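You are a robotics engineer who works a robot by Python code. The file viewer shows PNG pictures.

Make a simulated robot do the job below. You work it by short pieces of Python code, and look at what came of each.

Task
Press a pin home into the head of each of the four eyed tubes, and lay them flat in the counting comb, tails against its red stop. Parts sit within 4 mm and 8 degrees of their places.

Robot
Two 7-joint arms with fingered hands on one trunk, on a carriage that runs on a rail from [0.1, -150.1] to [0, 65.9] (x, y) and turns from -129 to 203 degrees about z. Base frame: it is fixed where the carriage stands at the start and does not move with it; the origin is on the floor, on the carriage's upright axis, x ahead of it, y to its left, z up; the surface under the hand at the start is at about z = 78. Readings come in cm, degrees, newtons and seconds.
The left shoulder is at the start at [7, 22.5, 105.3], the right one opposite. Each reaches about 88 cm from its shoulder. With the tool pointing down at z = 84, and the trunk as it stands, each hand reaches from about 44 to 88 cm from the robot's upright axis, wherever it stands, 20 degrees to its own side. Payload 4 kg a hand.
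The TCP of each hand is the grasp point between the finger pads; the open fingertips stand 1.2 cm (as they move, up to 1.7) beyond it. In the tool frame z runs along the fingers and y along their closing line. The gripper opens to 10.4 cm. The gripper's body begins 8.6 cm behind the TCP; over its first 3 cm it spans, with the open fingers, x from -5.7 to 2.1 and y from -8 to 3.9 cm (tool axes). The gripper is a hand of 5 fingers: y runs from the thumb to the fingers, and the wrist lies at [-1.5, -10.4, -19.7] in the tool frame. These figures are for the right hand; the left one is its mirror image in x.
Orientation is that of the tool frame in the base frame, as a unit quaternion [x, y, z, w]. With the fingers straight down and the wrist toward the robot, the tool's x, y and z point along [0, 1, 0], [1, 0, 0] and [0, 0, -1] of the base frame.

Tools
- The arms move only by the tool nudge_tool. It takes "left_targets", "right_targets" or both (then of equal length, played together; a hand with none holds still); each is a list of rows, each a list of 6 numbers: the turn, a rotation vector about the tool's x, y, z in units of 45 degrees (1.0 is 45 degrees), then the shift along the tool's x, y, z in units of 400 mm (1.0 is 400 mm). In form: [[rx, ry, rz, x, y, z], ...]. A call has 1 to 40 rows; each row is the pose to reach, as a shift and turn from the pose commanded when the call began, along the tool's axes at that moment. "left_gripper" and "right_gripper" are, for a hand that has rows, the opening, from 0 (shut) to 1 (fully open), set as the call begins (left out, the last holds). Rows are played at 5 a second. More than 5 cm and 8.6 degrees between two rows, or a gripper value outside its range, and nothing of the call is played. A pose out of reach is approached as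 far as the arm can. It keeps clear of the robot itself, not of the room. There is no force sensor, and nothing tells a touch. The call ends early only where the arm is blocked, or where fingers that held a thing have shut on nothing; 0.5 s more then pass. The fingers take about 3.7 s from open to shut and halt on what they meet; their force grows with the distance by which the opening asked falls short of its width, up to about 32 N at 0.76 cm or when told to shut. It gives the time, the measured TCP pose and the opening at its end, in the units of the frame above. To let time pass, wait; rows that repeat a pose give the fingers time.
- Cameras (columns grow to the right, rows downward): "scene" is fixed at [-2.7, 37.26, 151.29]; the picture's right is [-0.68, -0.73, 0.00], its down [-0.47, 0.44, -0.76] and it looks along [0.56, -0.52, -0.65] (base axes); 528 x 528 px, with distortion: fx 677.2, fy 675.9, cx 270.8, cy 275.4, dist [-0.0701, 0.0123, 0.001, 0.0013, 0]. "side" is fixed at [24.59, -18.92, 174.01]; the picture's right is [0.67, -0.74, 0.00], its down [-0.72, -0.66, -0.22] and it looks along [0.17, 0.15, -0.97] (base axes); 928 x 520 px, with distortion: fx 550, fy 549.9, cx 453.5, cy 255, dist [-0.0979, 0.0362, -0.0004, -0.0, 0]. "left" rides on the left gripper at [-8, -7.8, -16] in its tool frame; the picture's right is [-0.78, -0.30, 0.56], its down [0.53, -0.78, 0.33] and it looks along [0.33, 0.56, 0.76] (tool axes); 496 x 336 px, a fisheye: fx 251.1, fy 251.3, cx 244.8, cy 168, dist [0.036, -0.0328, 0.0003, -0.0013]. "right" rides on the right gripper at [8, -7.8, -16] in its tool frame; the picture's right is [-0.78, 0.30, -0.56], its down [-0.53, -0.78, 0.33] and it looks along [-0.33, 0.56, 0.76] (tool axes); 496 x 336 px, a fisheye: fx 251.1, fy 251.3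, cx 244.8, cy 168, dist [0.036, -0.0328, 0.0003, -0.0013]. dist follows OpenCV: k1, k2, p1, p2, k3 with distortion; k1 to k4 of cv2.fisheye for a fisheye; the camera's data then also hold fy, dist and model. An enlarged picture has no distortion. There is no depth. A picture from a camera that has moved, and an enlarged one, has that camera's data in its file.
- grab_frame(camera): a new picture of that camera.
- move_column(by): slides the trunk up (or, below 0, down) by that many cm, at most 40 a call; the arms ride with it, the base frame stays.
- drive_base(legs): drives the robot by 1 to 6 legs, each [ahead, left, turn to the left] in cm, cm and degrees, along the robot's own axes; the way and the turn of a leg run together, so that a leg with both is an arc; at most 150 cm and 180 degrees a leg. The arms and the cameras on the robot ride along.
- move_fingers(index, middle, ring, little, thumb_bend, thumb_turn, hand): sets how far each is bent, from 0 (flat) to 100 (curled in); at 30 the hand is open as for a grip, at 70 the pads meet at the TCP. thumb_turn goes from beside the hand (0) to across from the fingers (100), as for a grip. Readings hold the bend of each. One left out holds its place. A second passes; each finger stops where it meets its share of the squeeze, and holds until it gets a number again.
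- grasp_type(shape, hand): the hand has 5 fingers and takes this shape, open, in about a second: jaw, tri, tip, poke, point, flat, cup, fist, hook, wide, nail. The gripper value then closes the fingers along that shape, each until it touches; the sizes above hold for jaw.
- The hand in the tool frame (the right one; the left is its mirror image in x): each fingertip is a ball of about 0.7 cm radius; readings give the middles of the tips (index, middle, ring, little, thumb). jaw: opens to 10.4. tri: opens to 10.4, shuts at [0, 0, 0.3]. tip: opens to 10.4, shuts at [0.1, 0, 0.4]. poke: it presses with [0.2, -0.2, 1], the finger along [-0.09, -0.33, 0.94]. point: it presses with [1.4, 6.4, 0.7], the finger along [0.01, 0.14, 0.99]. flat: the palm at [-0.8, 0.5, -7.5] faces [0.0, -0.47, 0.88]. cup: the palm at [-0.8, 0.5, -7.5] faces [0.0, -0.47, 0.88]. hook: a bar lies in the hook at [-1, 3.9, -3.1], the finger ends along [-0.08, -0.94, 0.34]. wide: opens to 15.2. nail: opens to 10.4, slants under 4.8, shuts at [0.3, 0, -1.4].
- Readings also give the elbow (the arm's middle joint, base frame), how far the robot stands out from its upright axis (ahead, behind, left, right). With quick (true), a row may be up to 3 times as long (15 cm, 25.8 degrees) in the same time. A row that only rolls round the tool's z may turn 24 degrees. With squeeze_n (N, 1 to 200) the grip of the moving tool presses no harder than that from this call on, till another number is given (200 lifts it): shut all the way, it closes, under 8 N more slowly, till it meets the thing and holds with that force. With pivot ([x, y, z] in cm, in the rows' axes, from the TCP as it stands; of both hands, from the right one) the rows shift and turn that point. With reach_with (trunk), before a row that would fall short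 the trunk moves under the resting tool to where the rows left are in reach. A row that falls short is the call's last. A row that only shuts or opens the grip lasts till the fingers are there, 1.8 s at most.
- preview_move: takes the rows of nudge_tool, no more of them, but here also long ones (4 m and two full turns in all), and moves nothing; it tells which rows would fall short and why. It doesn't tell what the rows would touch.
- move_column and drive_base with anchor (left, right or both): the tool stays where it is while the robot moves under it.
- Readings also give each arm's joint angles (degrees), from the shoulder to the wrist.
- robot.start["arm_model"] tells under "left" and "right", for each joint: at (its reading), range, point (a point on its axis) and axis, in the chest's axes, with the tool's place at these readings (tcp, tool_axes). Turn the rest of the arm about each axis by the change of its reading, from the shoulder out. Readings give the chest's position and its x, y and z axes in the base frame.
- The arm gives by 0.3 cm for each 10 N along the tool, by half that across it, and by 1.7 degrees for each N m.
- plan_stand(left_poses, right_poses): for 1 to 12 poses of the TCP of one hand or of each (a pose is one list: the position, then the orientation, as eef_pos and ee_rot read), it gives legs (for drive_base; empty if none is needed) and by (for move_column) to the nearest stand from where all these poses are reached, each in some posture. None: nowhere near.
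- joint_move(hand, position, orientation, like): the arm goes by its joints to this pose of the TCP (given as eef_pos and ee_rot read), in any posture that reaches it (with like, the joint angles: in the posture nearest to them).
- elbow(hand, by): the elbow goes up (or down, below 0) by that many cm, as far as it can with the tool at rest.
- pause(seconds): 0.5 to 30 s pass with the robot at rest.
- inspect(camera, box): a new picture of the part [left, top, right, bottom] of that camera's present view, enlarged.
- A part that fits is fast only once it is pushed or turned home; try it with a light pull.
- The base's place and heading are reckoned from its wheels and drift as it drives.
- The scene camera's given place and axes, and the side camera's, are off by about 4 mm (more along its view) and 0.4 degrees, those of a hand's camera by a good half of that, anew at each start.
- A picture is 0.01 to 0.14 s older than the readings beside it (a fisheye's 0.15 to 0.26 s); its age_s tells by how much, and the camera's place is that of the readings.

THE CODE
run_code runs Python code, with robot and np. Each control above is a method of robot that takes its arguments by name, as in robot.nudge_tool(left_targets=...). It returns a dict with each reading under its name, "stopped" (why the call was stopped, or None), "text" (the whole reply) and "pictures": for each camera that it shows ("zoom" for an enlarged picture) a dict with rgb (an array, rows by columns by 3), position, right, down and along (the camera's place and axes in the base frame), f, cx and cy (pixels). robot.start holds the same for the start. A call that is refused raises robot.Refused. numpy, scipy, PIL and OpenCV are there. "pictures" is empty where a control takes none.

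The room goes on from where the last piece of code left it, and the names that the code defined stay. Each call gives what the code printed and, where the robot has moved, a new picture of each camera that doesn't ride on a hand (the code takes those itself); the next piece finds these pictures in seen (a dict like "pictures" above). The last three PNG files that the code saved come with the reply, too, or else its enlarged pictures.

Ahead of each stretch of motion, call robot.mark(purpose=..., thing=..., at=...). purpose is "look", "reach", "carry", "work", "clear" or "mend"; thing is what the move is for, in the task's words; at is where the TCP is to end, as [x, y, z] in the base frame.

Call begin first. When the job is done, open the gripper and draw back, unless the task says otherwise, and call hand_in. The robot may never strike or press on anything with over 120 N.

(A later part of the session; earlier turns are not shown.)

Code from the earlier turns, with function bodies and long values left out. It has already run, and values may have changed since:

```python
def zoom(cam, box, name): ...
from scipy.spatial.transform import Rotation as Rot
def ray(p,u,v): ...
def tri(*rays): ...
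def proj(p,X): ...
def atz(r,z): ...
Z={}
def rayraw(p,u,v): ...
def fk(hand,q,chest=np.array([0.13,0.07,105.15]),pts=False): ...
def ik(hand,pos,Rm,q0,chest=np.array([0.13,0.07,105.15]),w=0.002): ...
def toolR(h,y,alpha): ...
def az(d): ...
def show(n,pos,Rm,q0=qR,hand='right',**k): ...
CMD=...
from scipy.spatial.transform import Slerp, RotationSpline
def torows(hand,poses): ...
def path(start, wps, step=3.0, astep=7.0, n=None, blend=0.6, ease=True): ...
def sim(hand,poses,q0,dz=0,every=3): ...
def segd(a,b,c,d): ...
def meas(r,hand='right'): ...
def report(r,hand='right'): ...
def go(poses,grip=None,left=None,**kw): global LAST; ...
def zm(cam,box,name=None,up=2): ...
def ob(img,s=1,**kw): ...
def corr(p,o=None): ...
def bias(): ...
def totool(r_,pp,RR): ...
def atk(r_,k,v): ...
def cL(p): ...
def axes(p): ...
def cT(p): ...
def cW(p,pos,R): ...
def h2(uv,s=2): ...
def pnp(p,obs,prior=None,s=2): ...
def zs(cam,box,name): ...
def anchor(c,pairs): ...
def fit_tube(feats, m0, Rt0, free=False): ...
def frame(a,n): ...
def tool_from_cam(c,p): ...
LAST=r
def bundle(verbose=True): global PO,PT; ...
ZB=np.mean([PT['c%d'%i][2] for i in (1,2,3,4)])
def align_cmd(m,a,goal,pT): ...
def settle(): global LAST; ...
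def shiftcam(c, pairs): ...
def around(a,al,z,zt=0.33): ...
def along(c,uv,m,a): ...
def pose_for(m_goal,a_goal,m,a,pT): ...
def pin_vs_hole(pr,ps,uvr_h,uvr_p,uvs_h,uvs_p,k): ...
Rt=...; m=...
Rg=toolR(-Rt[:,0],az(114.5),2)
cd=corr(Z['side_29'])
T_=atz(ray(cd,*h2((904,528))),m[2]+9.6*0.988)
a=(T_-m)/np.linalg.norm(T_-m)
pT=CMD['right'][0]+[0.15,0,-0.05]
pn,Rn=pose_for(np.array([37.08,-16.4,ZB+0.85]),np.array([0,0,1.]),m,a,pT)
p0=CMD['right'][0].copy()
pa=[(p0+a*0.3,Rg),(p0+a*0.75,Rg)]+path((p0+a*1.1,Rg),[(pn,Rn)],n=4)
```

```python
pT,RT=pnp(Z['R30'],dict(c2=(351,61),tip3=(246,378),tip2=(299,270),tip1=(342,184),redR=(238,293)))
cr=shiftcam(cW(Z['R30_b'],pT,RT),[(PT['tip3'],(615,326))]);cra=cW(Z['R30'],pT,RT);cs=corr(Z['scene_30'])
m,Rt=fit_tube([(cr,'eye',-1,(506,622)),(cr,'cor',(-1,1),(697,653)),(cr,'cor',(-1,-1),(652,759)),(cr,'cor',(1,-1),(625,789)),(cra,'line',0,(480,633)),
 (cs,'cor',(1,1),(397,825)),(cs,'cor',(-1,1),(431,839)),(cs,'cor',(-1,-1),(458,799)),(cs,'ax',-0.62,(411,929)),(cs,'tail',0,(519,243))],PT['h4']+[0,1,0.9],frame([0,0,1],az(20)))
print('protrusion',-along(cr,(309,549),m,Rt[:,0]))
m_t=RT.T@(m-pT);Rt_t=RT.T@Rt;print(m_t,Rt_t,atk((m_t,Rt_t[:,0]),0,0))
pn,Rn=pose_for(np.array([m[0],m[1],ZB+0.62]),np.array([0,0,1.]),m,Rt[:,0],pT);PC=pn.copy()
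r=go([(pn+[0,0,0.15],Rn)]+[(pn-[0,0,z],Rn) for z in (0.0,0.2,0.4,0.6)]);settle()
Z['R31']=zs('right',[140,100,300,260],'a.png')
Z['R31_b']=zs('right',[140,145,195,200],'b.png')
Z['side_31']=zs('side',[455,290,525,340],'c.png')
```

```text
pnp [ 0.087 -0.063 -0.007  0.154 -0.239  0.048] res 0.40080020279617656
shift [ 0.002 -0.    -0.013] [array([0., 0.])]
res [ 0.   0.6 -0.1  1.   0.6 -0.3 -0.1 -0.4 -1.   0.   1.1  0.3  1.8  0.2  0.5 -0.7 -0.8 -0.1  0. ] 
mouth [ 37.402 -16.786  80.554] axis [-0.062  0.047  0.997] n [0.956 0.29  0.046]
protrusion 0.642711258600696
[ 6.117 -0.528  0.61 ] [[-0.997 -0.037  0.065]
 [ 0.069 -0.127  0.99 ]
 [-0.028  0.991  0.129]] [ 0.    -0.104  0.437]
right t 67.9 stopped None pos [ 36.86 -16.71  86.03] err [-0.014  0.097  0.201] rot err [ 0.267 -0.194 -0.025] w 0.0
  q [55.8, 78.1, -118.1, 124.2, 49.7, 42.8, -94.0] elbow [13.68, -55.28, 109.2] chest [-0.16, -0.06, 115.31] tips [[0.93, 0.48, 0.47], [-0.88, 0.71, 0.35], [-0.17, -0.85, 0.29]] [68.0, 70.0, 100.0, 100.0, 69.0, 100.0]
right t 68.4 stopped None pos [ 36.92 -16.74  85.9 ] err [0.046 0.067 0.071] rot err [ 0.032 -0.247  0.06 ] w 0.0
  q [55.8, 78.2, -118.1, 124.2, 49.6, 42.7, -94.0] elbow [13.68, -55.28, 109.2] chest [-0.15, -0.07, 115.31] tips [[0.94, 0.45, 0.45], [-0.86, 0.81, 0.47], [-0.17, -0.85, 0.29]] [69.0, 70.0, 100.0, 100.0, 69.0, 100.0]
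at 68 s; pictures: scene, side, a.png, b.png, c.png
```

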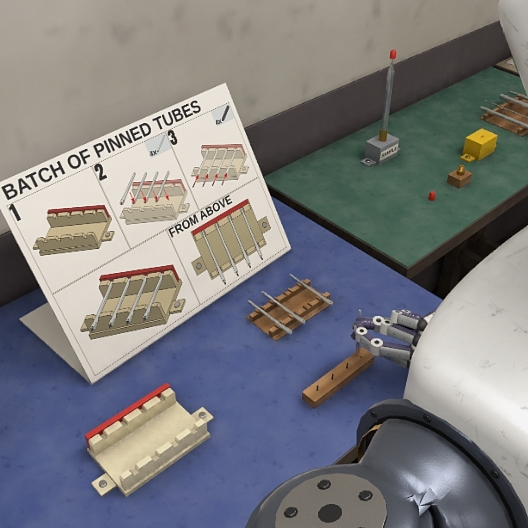

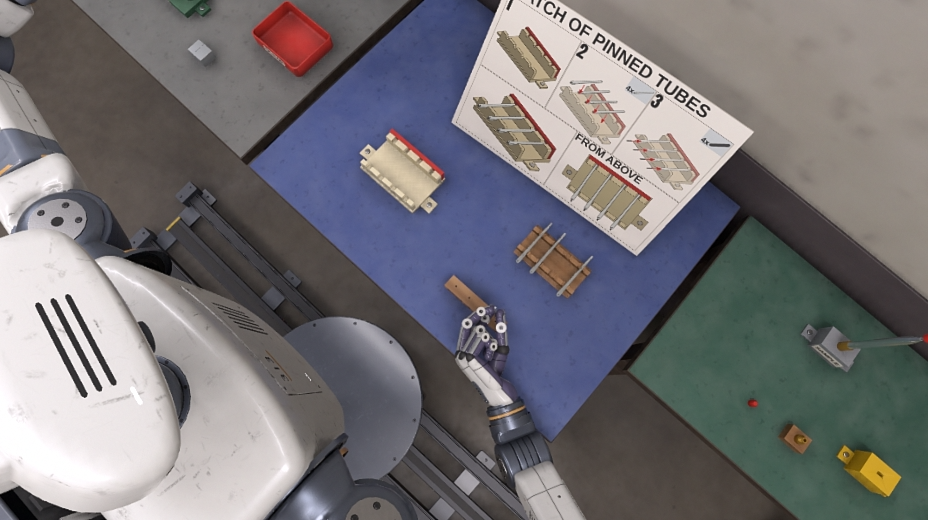

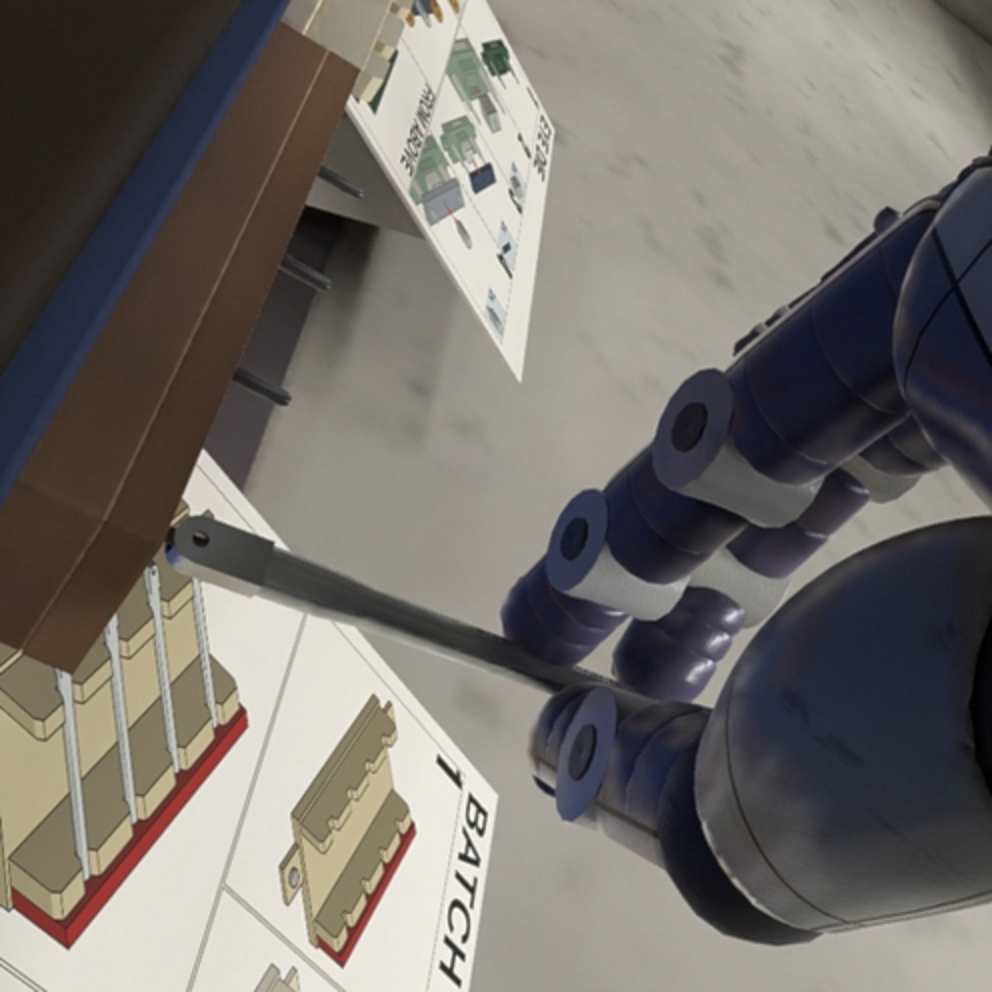

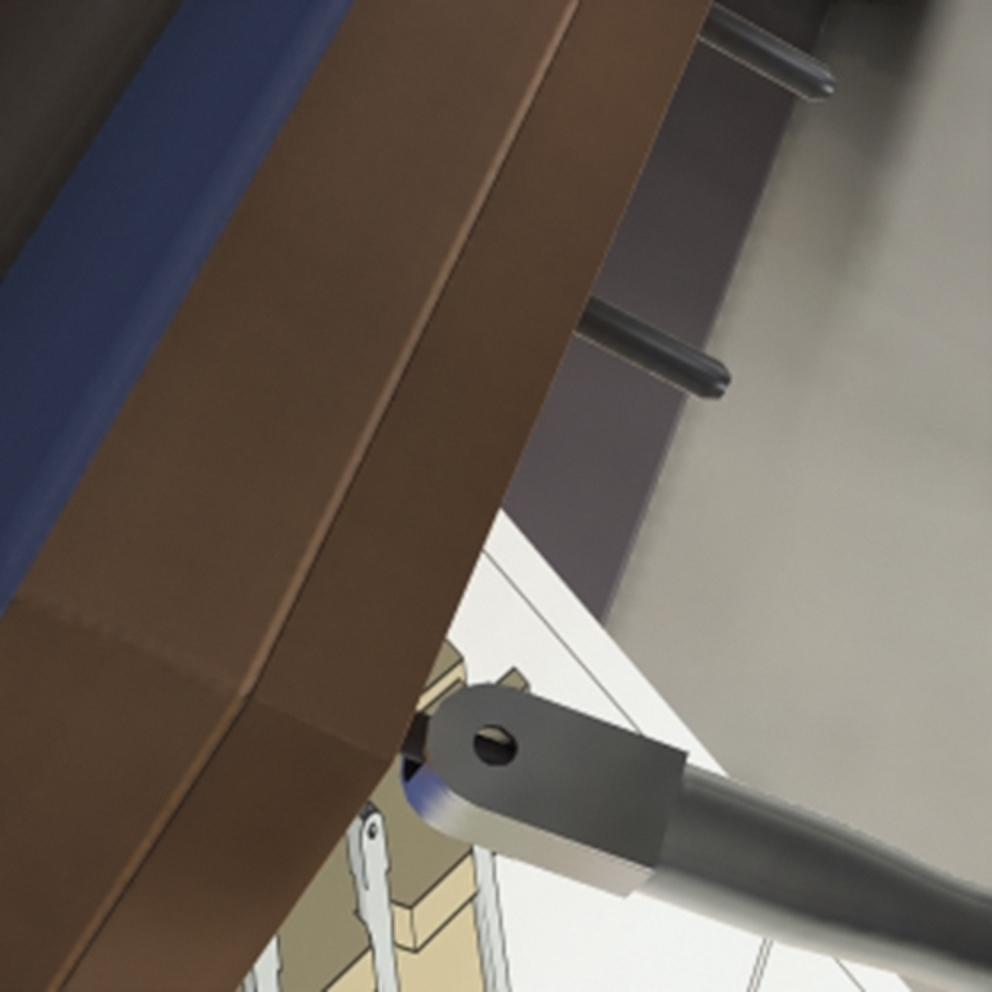

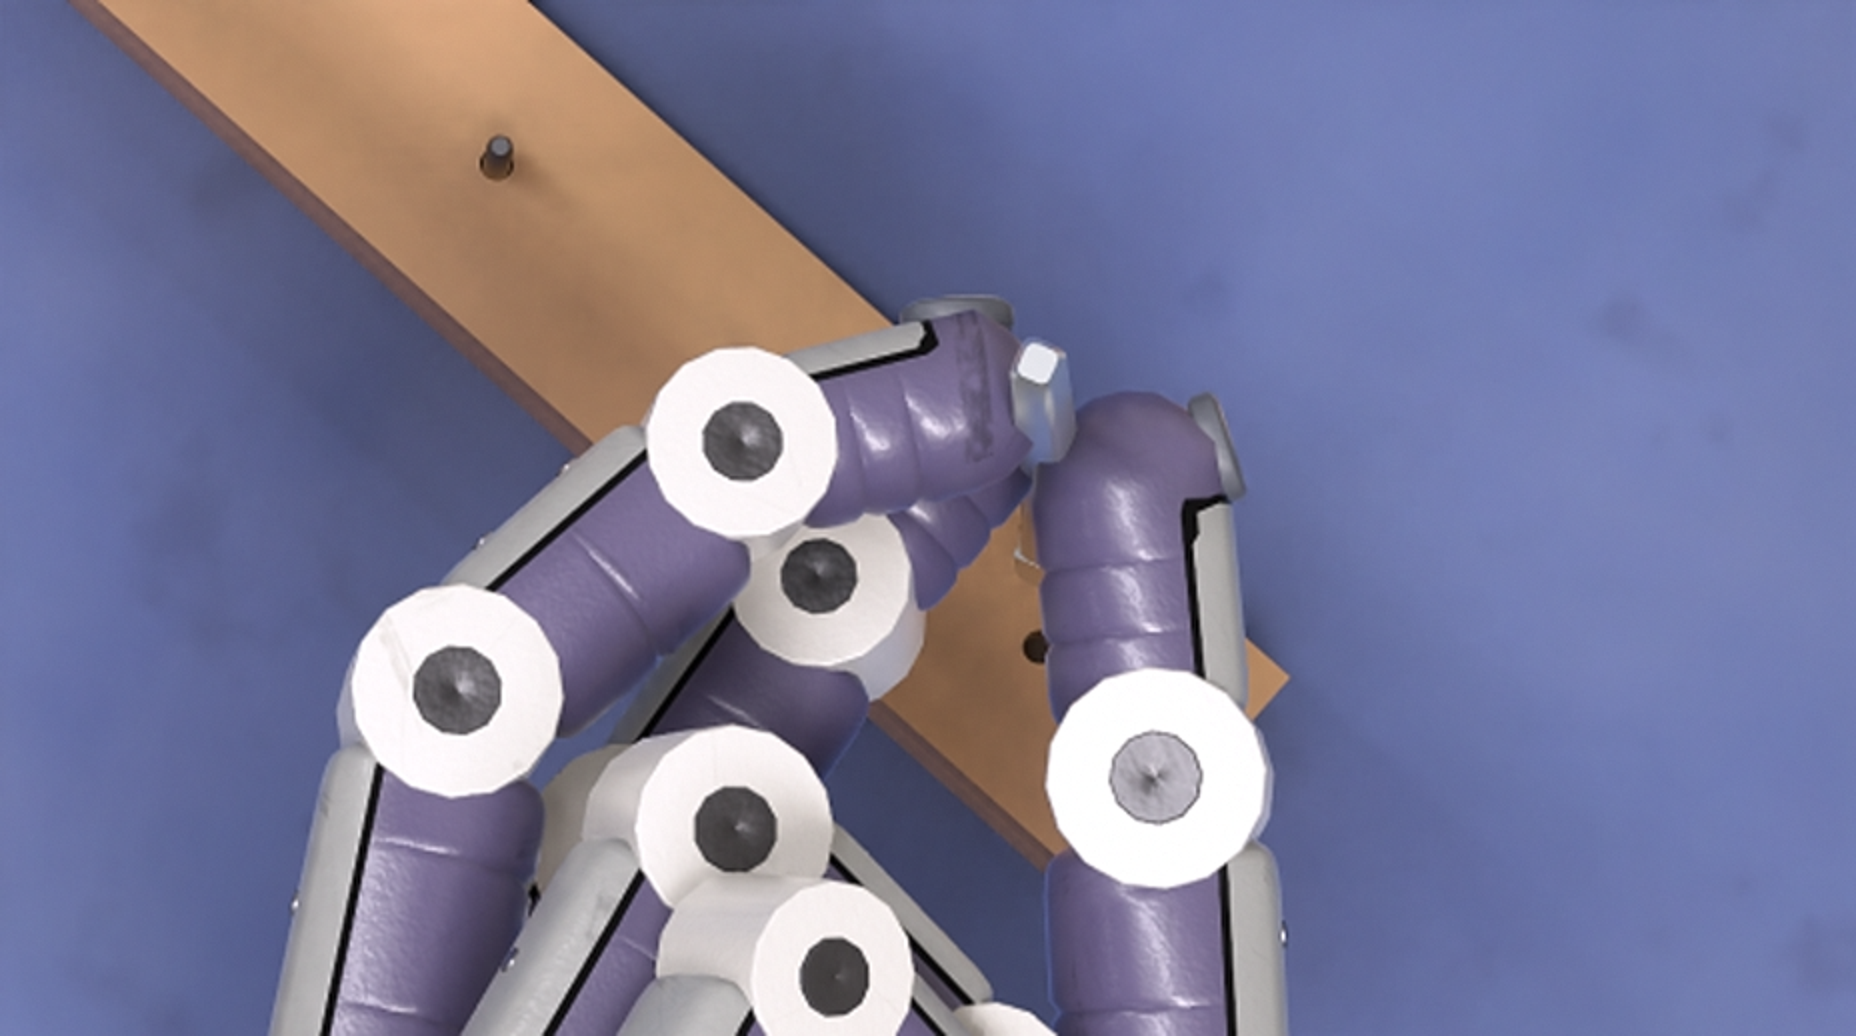

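```python
Z['scene_31b']=zs('scene',[348,338,374,364],'a.png')
Z['scene_31']=zs('scene',[330,292,398,366],'b.png')
Z['L31']=zs('left',[425,232,462,268],'c.png')
```

```text
at 68 s; pictures: a.png, b.png, c.png
```

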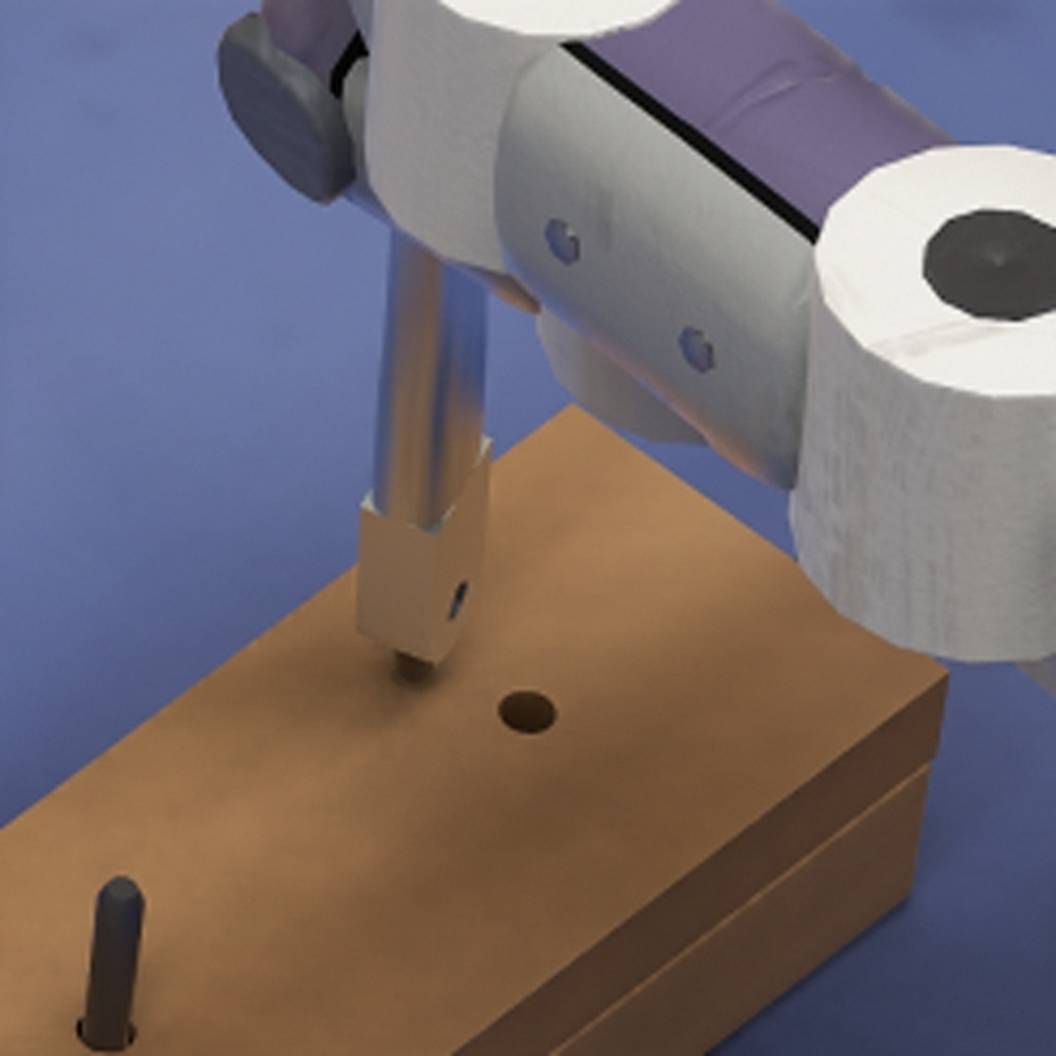

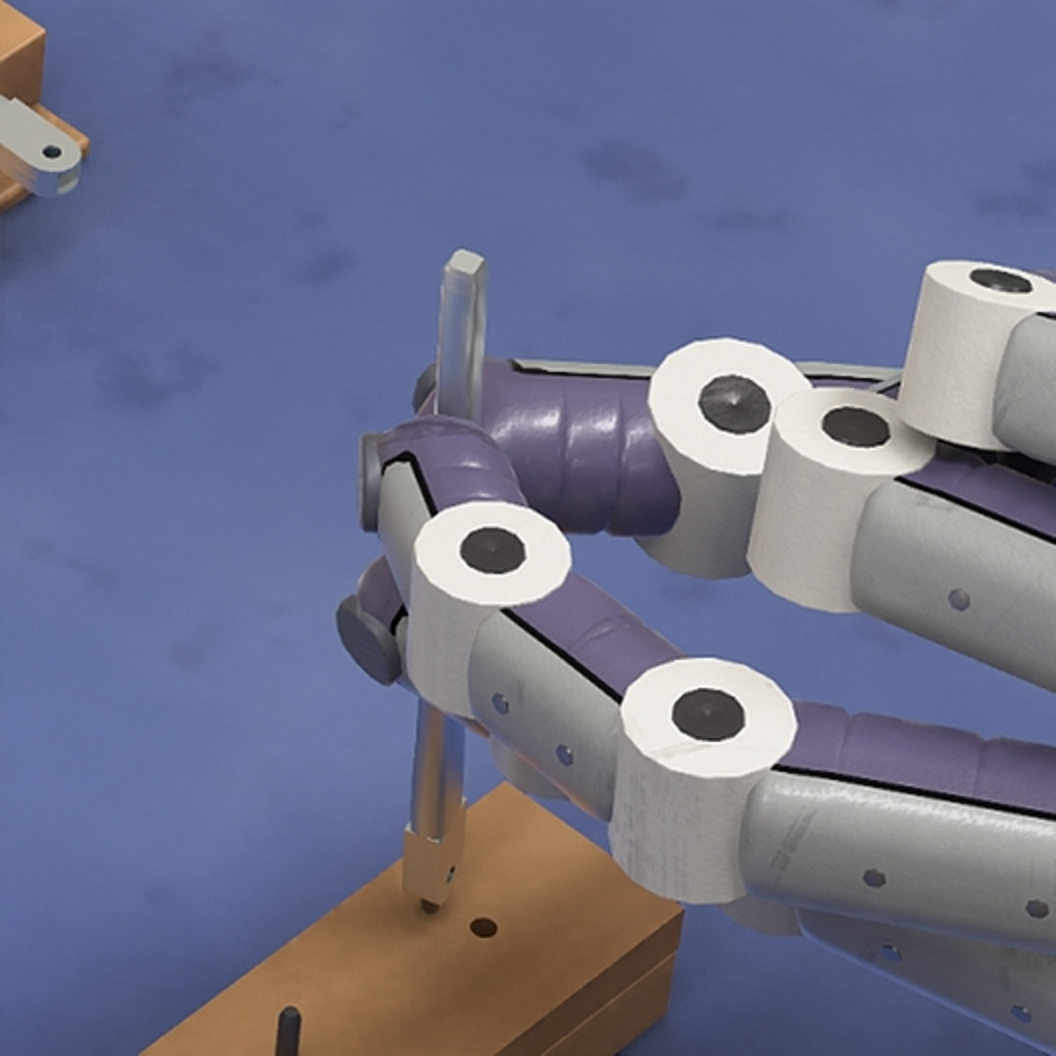

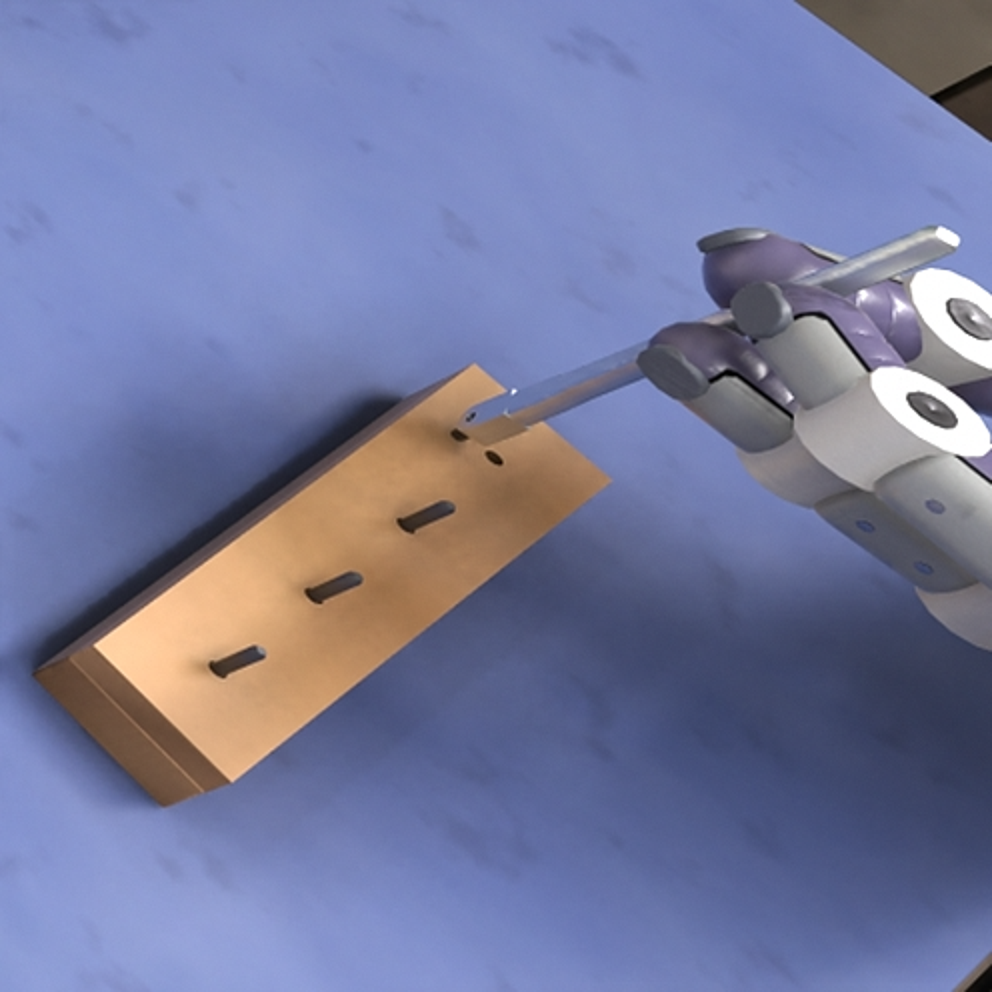

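```python
robot.mark(purpose='carry',thing='pinned eyed tube',at=[46.4,17.4,81.5])
r=go([(PC+[0,0,z],Rn) for z in (-0.1,0.6,1.3)]);settle()
Z['R32']=zs('right',[130,100,300,270],'a.png')
Z['R32_b']=zs('right',[140,150,195,205],'b.png')
Z['scene_32']=zs('scene',[330,292,398,366],'c.png')
```

```text
right t 69.5 stopped None pos [ 36.84 -16.82  87.77] err [-0.034 -0.013  0.041] rot err [-0.117  0.055 -0.008] w 0.0
  q [57.1, 80.9, -117.2, 127.2, 48.8, 40.4, -92.2] elbow [12.57, -55.94, 110.43] chest [-0.12, -0.09, 115.3] tips [[0.82, 0.62, 0.43], [-0.81, 0.67, 0.34], [0.01, -0.92, 0.35]] [69.0, 70.0, 100.0, 100.0, 69.0, 100.0]
right t 70.0 stopped None pos [ 36.86 -16.83  87.76] err [-0.014 -0.023  0.031] rot err [-0.117  0.055 -0.008] w 0.0
  q [57.1, 80.9, -117.2, 127.2, 48.8, 40.4, -92.2] elbow [12.57, -55.94, 110.43] chest [-0.11, -0.09, 115.31] tips [[0.82, 0.62, 0.43], [-0.81, 0.67, 0.34], [0.01, -0.92, 0.35]] [69.0, 70.0, 100.0, 100.0, 69.0, 100.0]
at 70 s; pictures: scene, side, a.png, b.png, c.png
```

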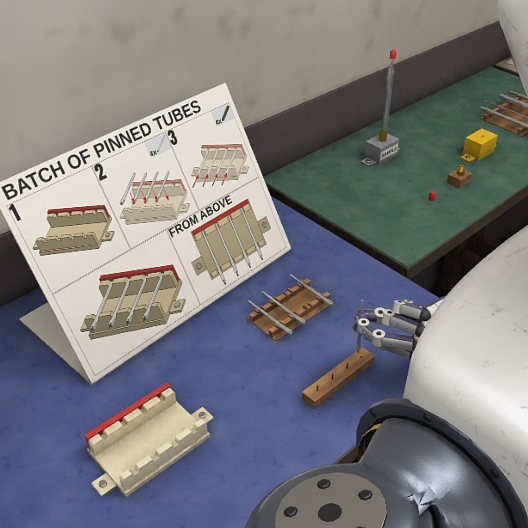

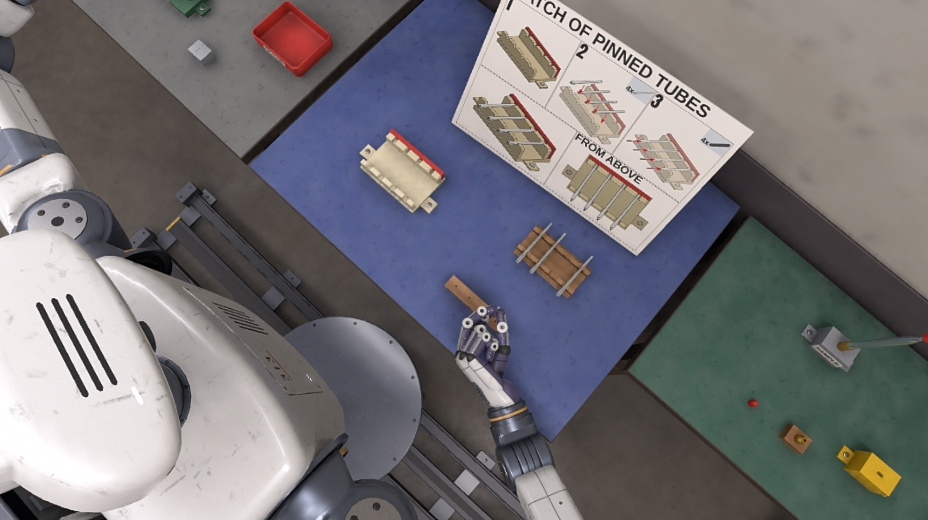

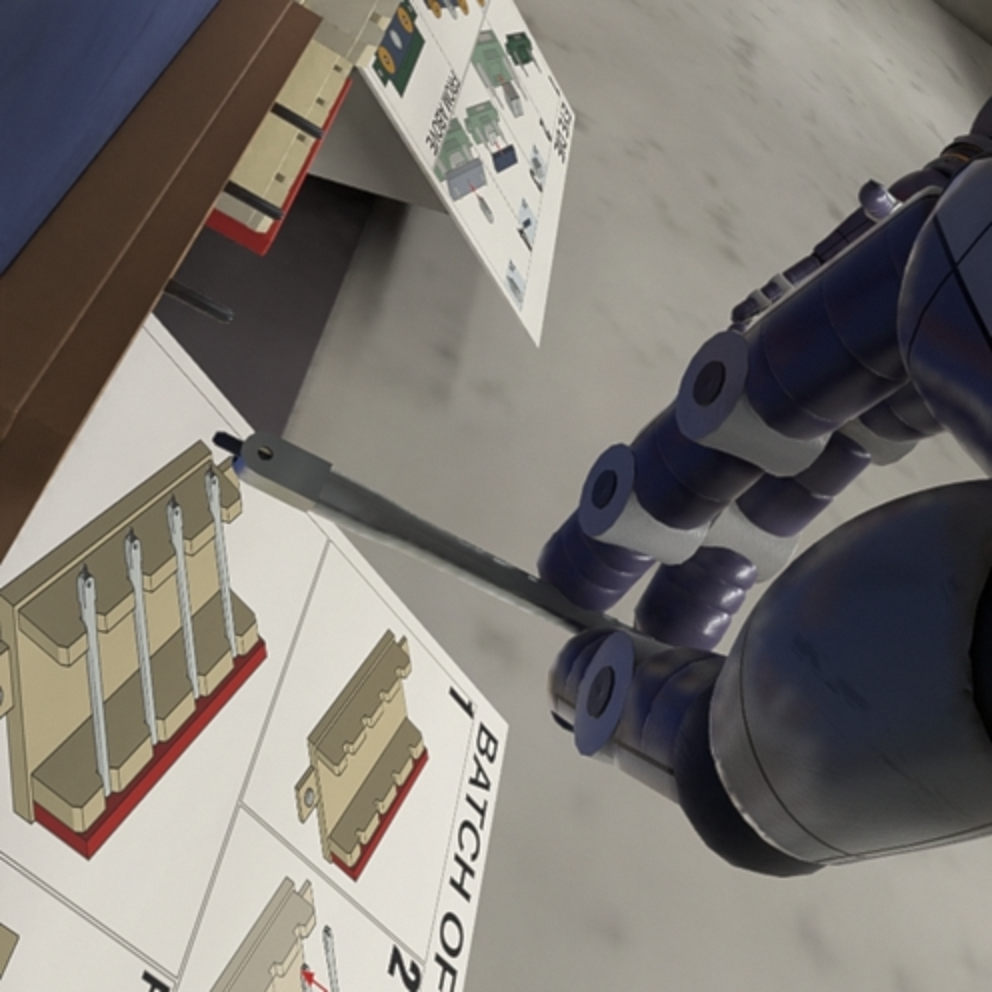

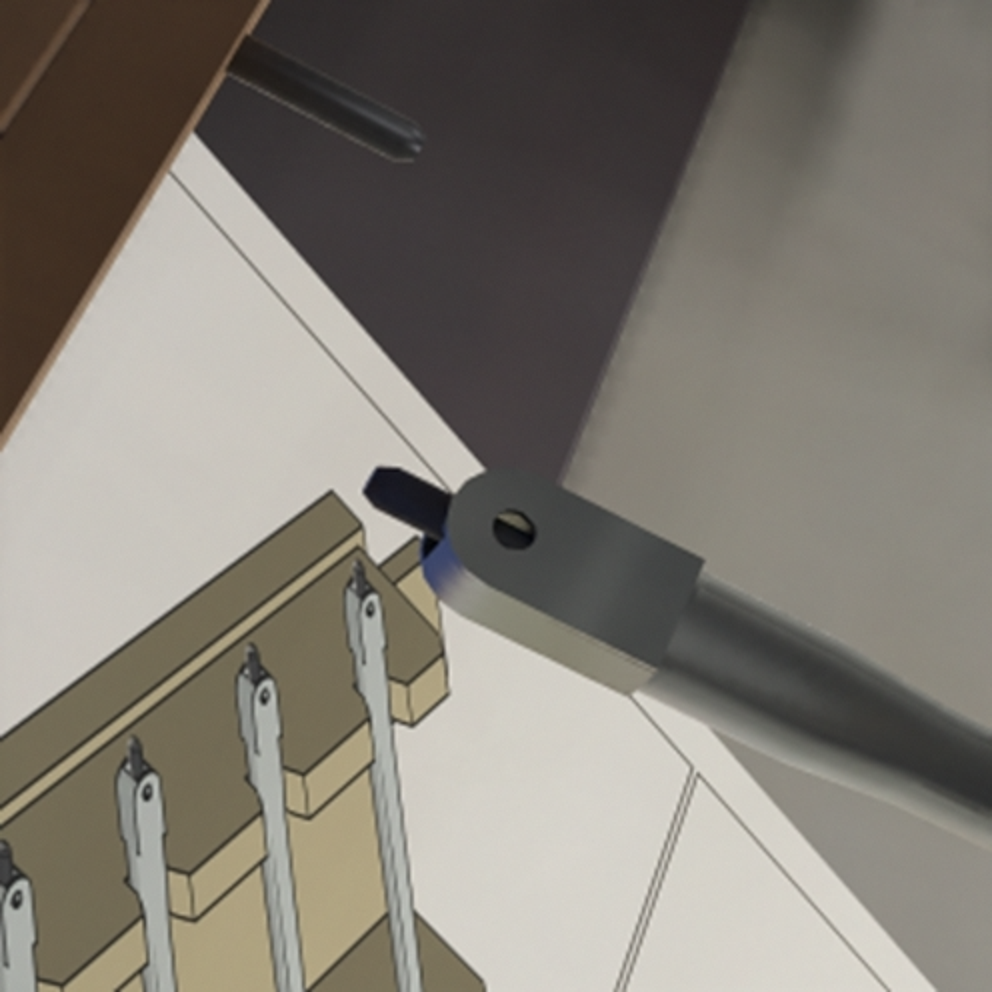

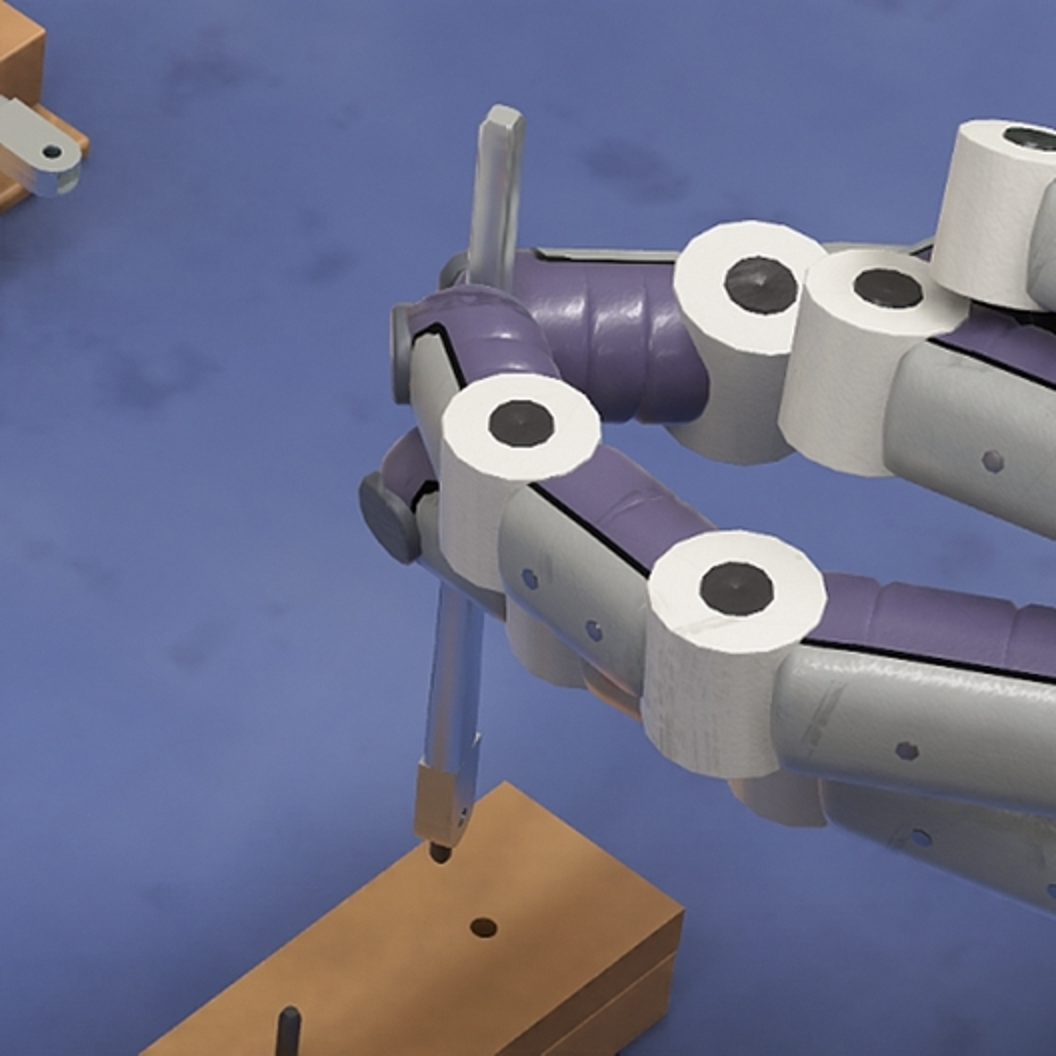

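```python
pT,RT=pnp(Z['R32'],dict(c2=(323,18),tip3=(233,318),tip2=(280,216),tip1=(320,135),redR=(263,255),redLf=(353,83)))
cr=shiftcam(cW(Z['R32_b'],pT,RT),[(PT['tip3'],(421,148))]);cra=cW(Z['R32'],pT,RT);cs=corr(Z['scene_32'])
m,Rt=fit_tube([(cr,'eye',-1,(514,529)),(cr,'cor',(-1,1),(705,560)),(cr,'cor',(-1,-1),(660,666)),(cr,'cor',(1,-1),(631,695)),(cra,'line',0,(520,584)),
 (cs,'cor',(1,1),(419,761)),(cs,'cor',(-1,1),(455,775)),(cs,'cor',(-1,-1),(481,734)),(cs,'ax',-0.4,(440,859)),(cs,'tail',0,(504,116))],PT['h4']+[0,1,2],frame([0,0,1],az(20)))
print('protrusion',-along(cr,(368,481),m,Rt[:,0]))
m_t=RT.T@(m-pT);Rt_t=RT.T@Rt;print(m_t,Rt_t,atk((m_t,Rt_t[:,0]),0,0))
Z['R32_c']=zs('right',[158,72,222,136],'a.png');c32=cW(Z['R32_c'],pT,RT)
print([proj(c32,PT[k])*2 for k in ('redR','redRf','redLf')])
Z['scene_comb2']=zs('scene',[130,375,220,465],'b.png')
```

```text
pnp [ 0.064 -0.068 -0.029 -0.006 -0.005  0.042] res 1.1016072802108567
shift [-0.004  0.005 -0.029] [array([0., 0.])]
res [-0.1 -0.1 -0.2  0.4  0.4 -0.   0.1 -0.4 -1.1  0.2  0.3 -0.1 -0.2 -0.4 -0.1  0.1  0.1  0.1  0.4] 
mouth [ 37.204 -16.843  81.502] axis [0.021 0.017 1.   ] n [ 0.951  0.309 -0.025]
protrusion 0.37372115146384965
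[ 6.167 -0.501  0.462] [[-0.997 -0.015  0.074]
 [ 0.075 -0.107  0.991]
 [-0.007  0.994  0.108]] [ 0.    -0.036  0.417]
[array([ 202.455, 1085.104]), array([ 226.93 , 1045.469]), array([435.964, 627.004])]
at 70 s; pictures: a.png, b.png
```

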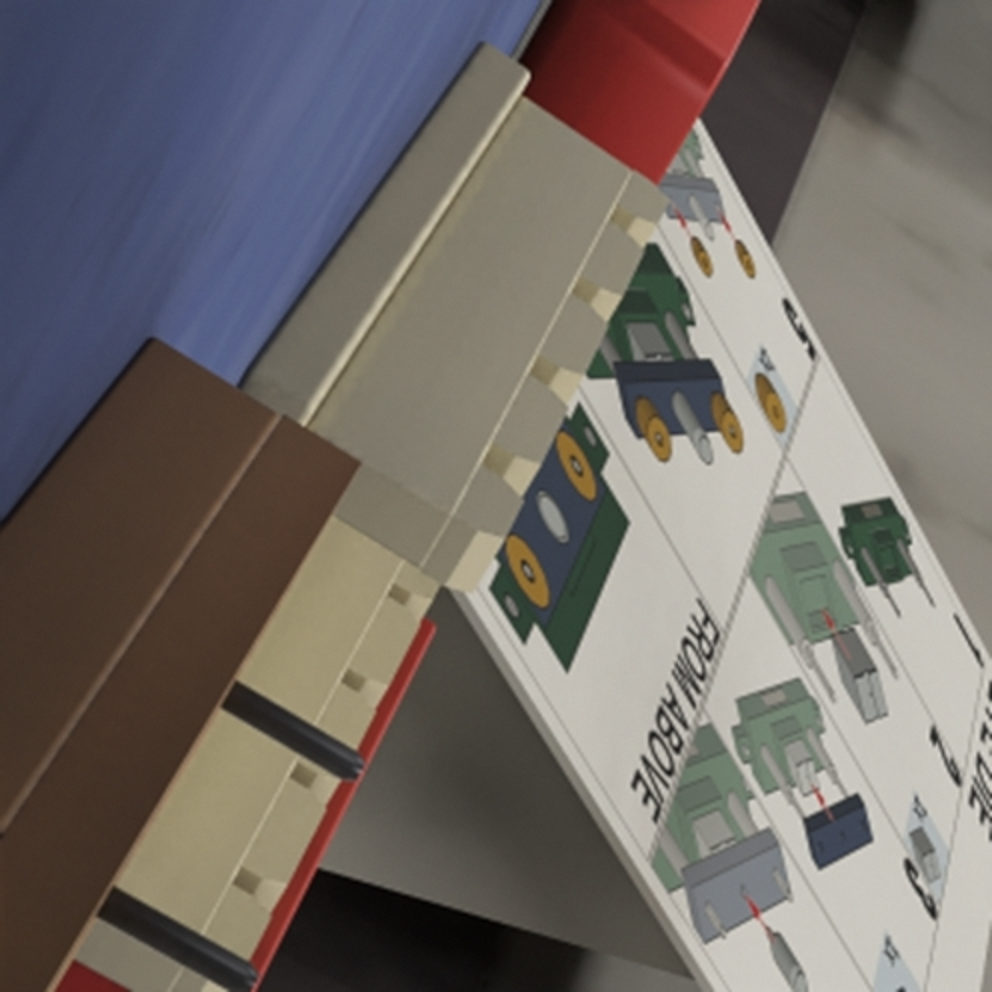

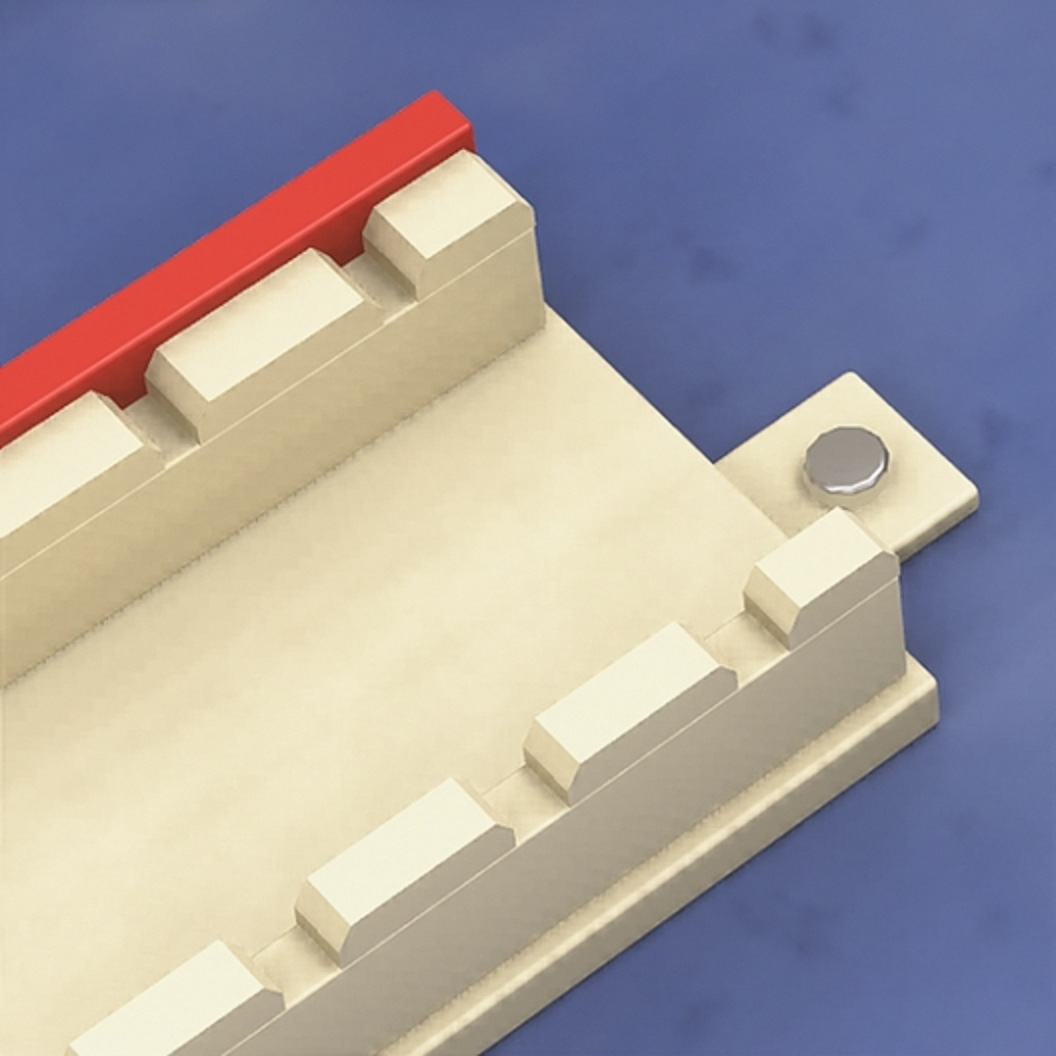

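```python
cs=corr(Z['scene_comb2'])
F_,e=tri(ray(c32,*h2((420,567))),ray(cs,*h2((899,578))));B_,e2=tri(ray(c32,*h2((181,966))),ray(cs,*h2((536,229))));print(F_,e,B_,e2)
for uv in ((791,650),(738,687),(571,805),(516,846),(342,967),(285,1009)): print(atz(ray(cs,*h2(uv)),F_[2]))
for uv in ((418,300),(385,322),(202,444),(165,467)): print(atz(ray(cs,*h2(uv)),B_[2]))
print('tooth top',atk(ray(cs,*h2((798,607))),0,F_[0]),atk(ray(cs,*h2((426,260))),0,B_[0]),'stop',atz(ray(cs,*h2((471,126))),PT['redR'][2]))
XS=49.90;YS=[17.39,14.39,11.39,8.39];ZF=F_[2]
def place_pose(k,m_t,Rt_t,up=0,gap=0.1):
    R=Rot.from_matrix(frame([1,0,0],[0,0,-1])@Rt_t.T).as_matrix()
    return np.array([XS-gap-9.6,YS[k],ZF+0.19+up])-R@m_t,R
def to_comb(k):
    p1,R1=place_pose(k,m_t,Rt_t,1.0,0.35);p0,R0_=CMD['right']
    sl=Slerp([0,1],Rot.from_matrix([R0_,R1]))
    return path(CMD['right'],[(p0+[0.8,0.3,1.2],sl(0.12).as_matrix()),([42,p0[1]+7,89],sl(0.42).as_matrix()),(p1+[0,-1,3.5],R1),(p1,R1)],step=2.8,astep=7)
pa=to_comb(0);print(pa[-1])
q=sim('right',pa,LAST['right_joint angles'],10,2)
print([ (p_+R_@np.array([10.3,-8,-16.8])).round(1) for p_,R_ in pa[:6]],[ (p_+R_@m_t).round(1) for p_,R_ in pa[::2]])
print(len(pa),robot.preview_move(right_targets=torows('right',pa))['text'])
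```

```text
[42.562  6.302 80.5  ] [0.27372841322659186, 0.2737284132265945] [49.03   6.417 80.585] [0.10901135820714244, 0.10901135820713143]
[42.314  7.951 80.5  ]
[42.321  8.681 80.5  ]
[42.328 10.951 80.5  ]
[42.309 11.701 80.5  ]
[42.336 13.966 80.5  ]
[42.321 14.711 80.5  ]
[48.993  8.11  80.585]
[48.99   8.575 80.585]
[48.978 11.108 80.585]
[48.995 11.598 80.585]
tooth top [42.562  7.637 80.743] [49.03   7.908 81.097] stop [49.905  6.568 81.6  ]
(array([46.14 , 17.381, 82.109]), array([[-0.997,  0.075, -0.007],
       [ 0.074,  0.991,  0.108],
       [ 0.015,  0.107, -0.994]]))
1 [  61.   84. -115.  133.   55.   29.  -86.] 0.0 tcp [ 38. -16.  89.] elb [ 12. -56. 112.] wr [ 24. -33.  93.] cam [ 24. -29.  83.]
3 [  64.   80. -109.  137.   87.   13. -100.] 0.0 tcp [ 40. -13.  89.] elb [ 14. -56. 111.] wr [ 27. -30.  97.] cam [ 25. -26.  87.]
5 [  96.   65. -134.  137.  137.   17. -126.] 0.0 tcp [ 42. -10.  89.] elb [ 23. -53. 115.] wr [ 30. -25. 100.] cam [ 26. -22.  91.]
7 [ 104.   48. -137.  134.  157.   23. -121.] 0.0 tcp [43. -5. 88.] elb [ 31. -47. 120.] wr [ 33. -20. 102.] cam [ 28. -17.  94.]
9 [ 110.   30. -139.  128.  163.   23. -103.] 0.0 tcp [44.  0. 88.] elb [ 36. -38. 124.] wr [ 36. -14. 103.] cam [ 30. -11.  96.]
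11 [ 114.   15. -139.  119.  163.   17.  -81.] 0.0 tcp [44.  6. 87.] elb [ 38. -30. 127.] wr [ 39.  -8. 104.] cam [32. -5. 98.]
13 [ 113.    6. -137.  107.  163.    6.  -66.] 0.0 tcp [45. 11. 86.] elb [ 39. -24. 127.] wr [ 43.  -2. 104.] cam [34.  1. 99.]
15 [ 109.   -1. -134.   94.  163.   -5.  -57.] 0.0 tcp [46. 15. 85.] elb [ 40. -20. 125.] wr [ 46.   3. 103.] cam [ 37.   6. 100.]
17 [ 104.   -4. -134.   88.  163.   -7.  -56.] 0.0 tcp [46. 17. 82.] elb [ 40. -18. 122.] wr [ 47.   5. 101.] cam [38.  9. 97.]
[array([ 23.8, -30.3,  78.7]), array([ 23.2, -29.6,  81.1]), array([ 23.1, -28.3,  83.3]), array([ 23.3, -26.5,  85.4]), array([ 23.9, -24.6,  87.5]), array([ 24.5, -22.3,  89.5])] [array([ 37. , -16.7,  81.9]), array([ 37.2, -15.2,  82.9]), array([ 37.9, -12. ,  83.5]), array([38.4, -7.9, 83.9]), array([38.5, -2.7, 84. ]), array([38.7,  2.6, 84.2]), array([39. ,  7.9, 84.6]), array([39.5, 13.3, 84.9]), array([39.9, 17. , 83. ])]
18 every row is in reach
right fingertips at the last pose, as now bent (base frame): [[45.3, 18.1, 81.7], [47.1, 18.0, 81.8], [48.7, 16.1, 88.5], [49.9, 15.7, 88.9], [46.1, 16.5, 81.7]]
at 70 s; pictures: scene, side
```

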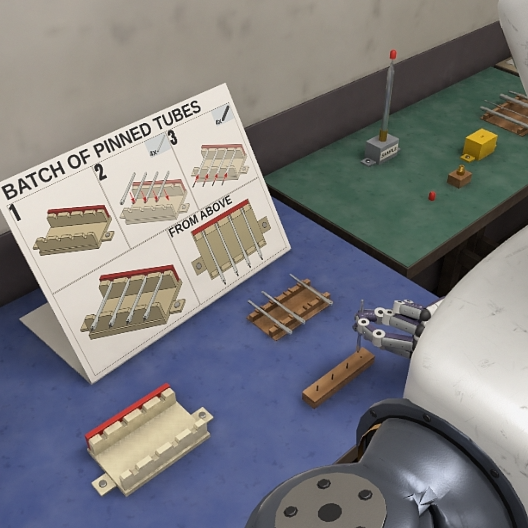

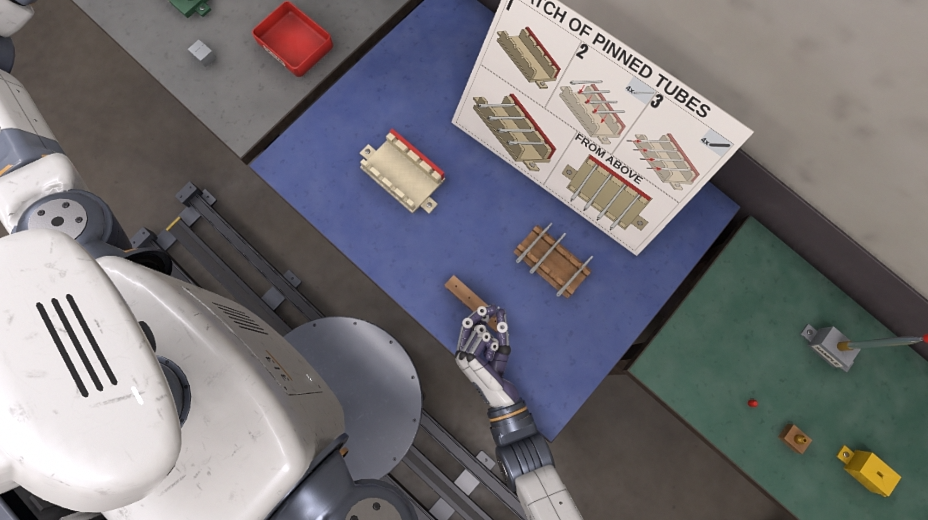

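```python
print(tri(ray(c32,*h2((447,517))),ray(cs,*h2((899,578)))),tri(ray(c32,*h2((202,935))),ray(cs,*h2((536,229)))))
ZF=80.56;YS=[17.37,14.37,11.37,8.37]
pa=to_comb(0)
robot.mark(purpose='carry',thing='pinned eyed tube',at=list(map(float,place_pose(0,m_t,Rt_t)[0])))
r=go(pa);settle()
Z['R33']=zs('right',[120,130,310,320],'a.png')
Z['scene_33']=zs('scene',[75,385,195,505],'b.png')
Z['L33']=zs('left',[305,240,395,325],'c.png')
```

```text
(array([42.194,  6.521, 80.637]), [0.015565591862516222, 0.01556559186252249]) (array([48.752,  6.59 , 80.72 ]), [0.05435514714729808, 0.054355147147318685])
right t 74.1 stopped None pos [46.16 17.42 82.18] err [0.02  0.059 0.011] rot err [0.005 0.041 0.043] w 0.0
  q [102.3, -3.5, -132.4, 87.2, 150.8, -8.1, -46.0] elbow [40.42, -19.05, 121.04] chest [-0.12, -0.1, 115.3] tips [[0.83, 0.5, 0.52], [-0.81, 0.67, 0.34], [0.01, -0.92, 0.35]] [69.0, 70.0, 100.0, 100.0, 69.0, 100.0]
right t 74.6 stopped None pos [46.17 17.41 82.2 ] err [0.03  0.049 0.031] rot err [ 0.001 -0.073  0.037] w 0.0
  q [102.3, -3.5, -132.4, 87.3, 150.9, -8.1, -46.0] elbow [40.35, -19.02, 121.01] chest [-0.11, -0.09, 115.3] tips [[0.83, 0.5, 0.52], [-0.81, 0.67, 0.34], [0.01, -0.92, 0.35]] [69.0, 70.0, 100.0, 100.0, 69.0, 100.0]
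at 75 s; pictures: scene, side, a.png, b.png, c.png
```

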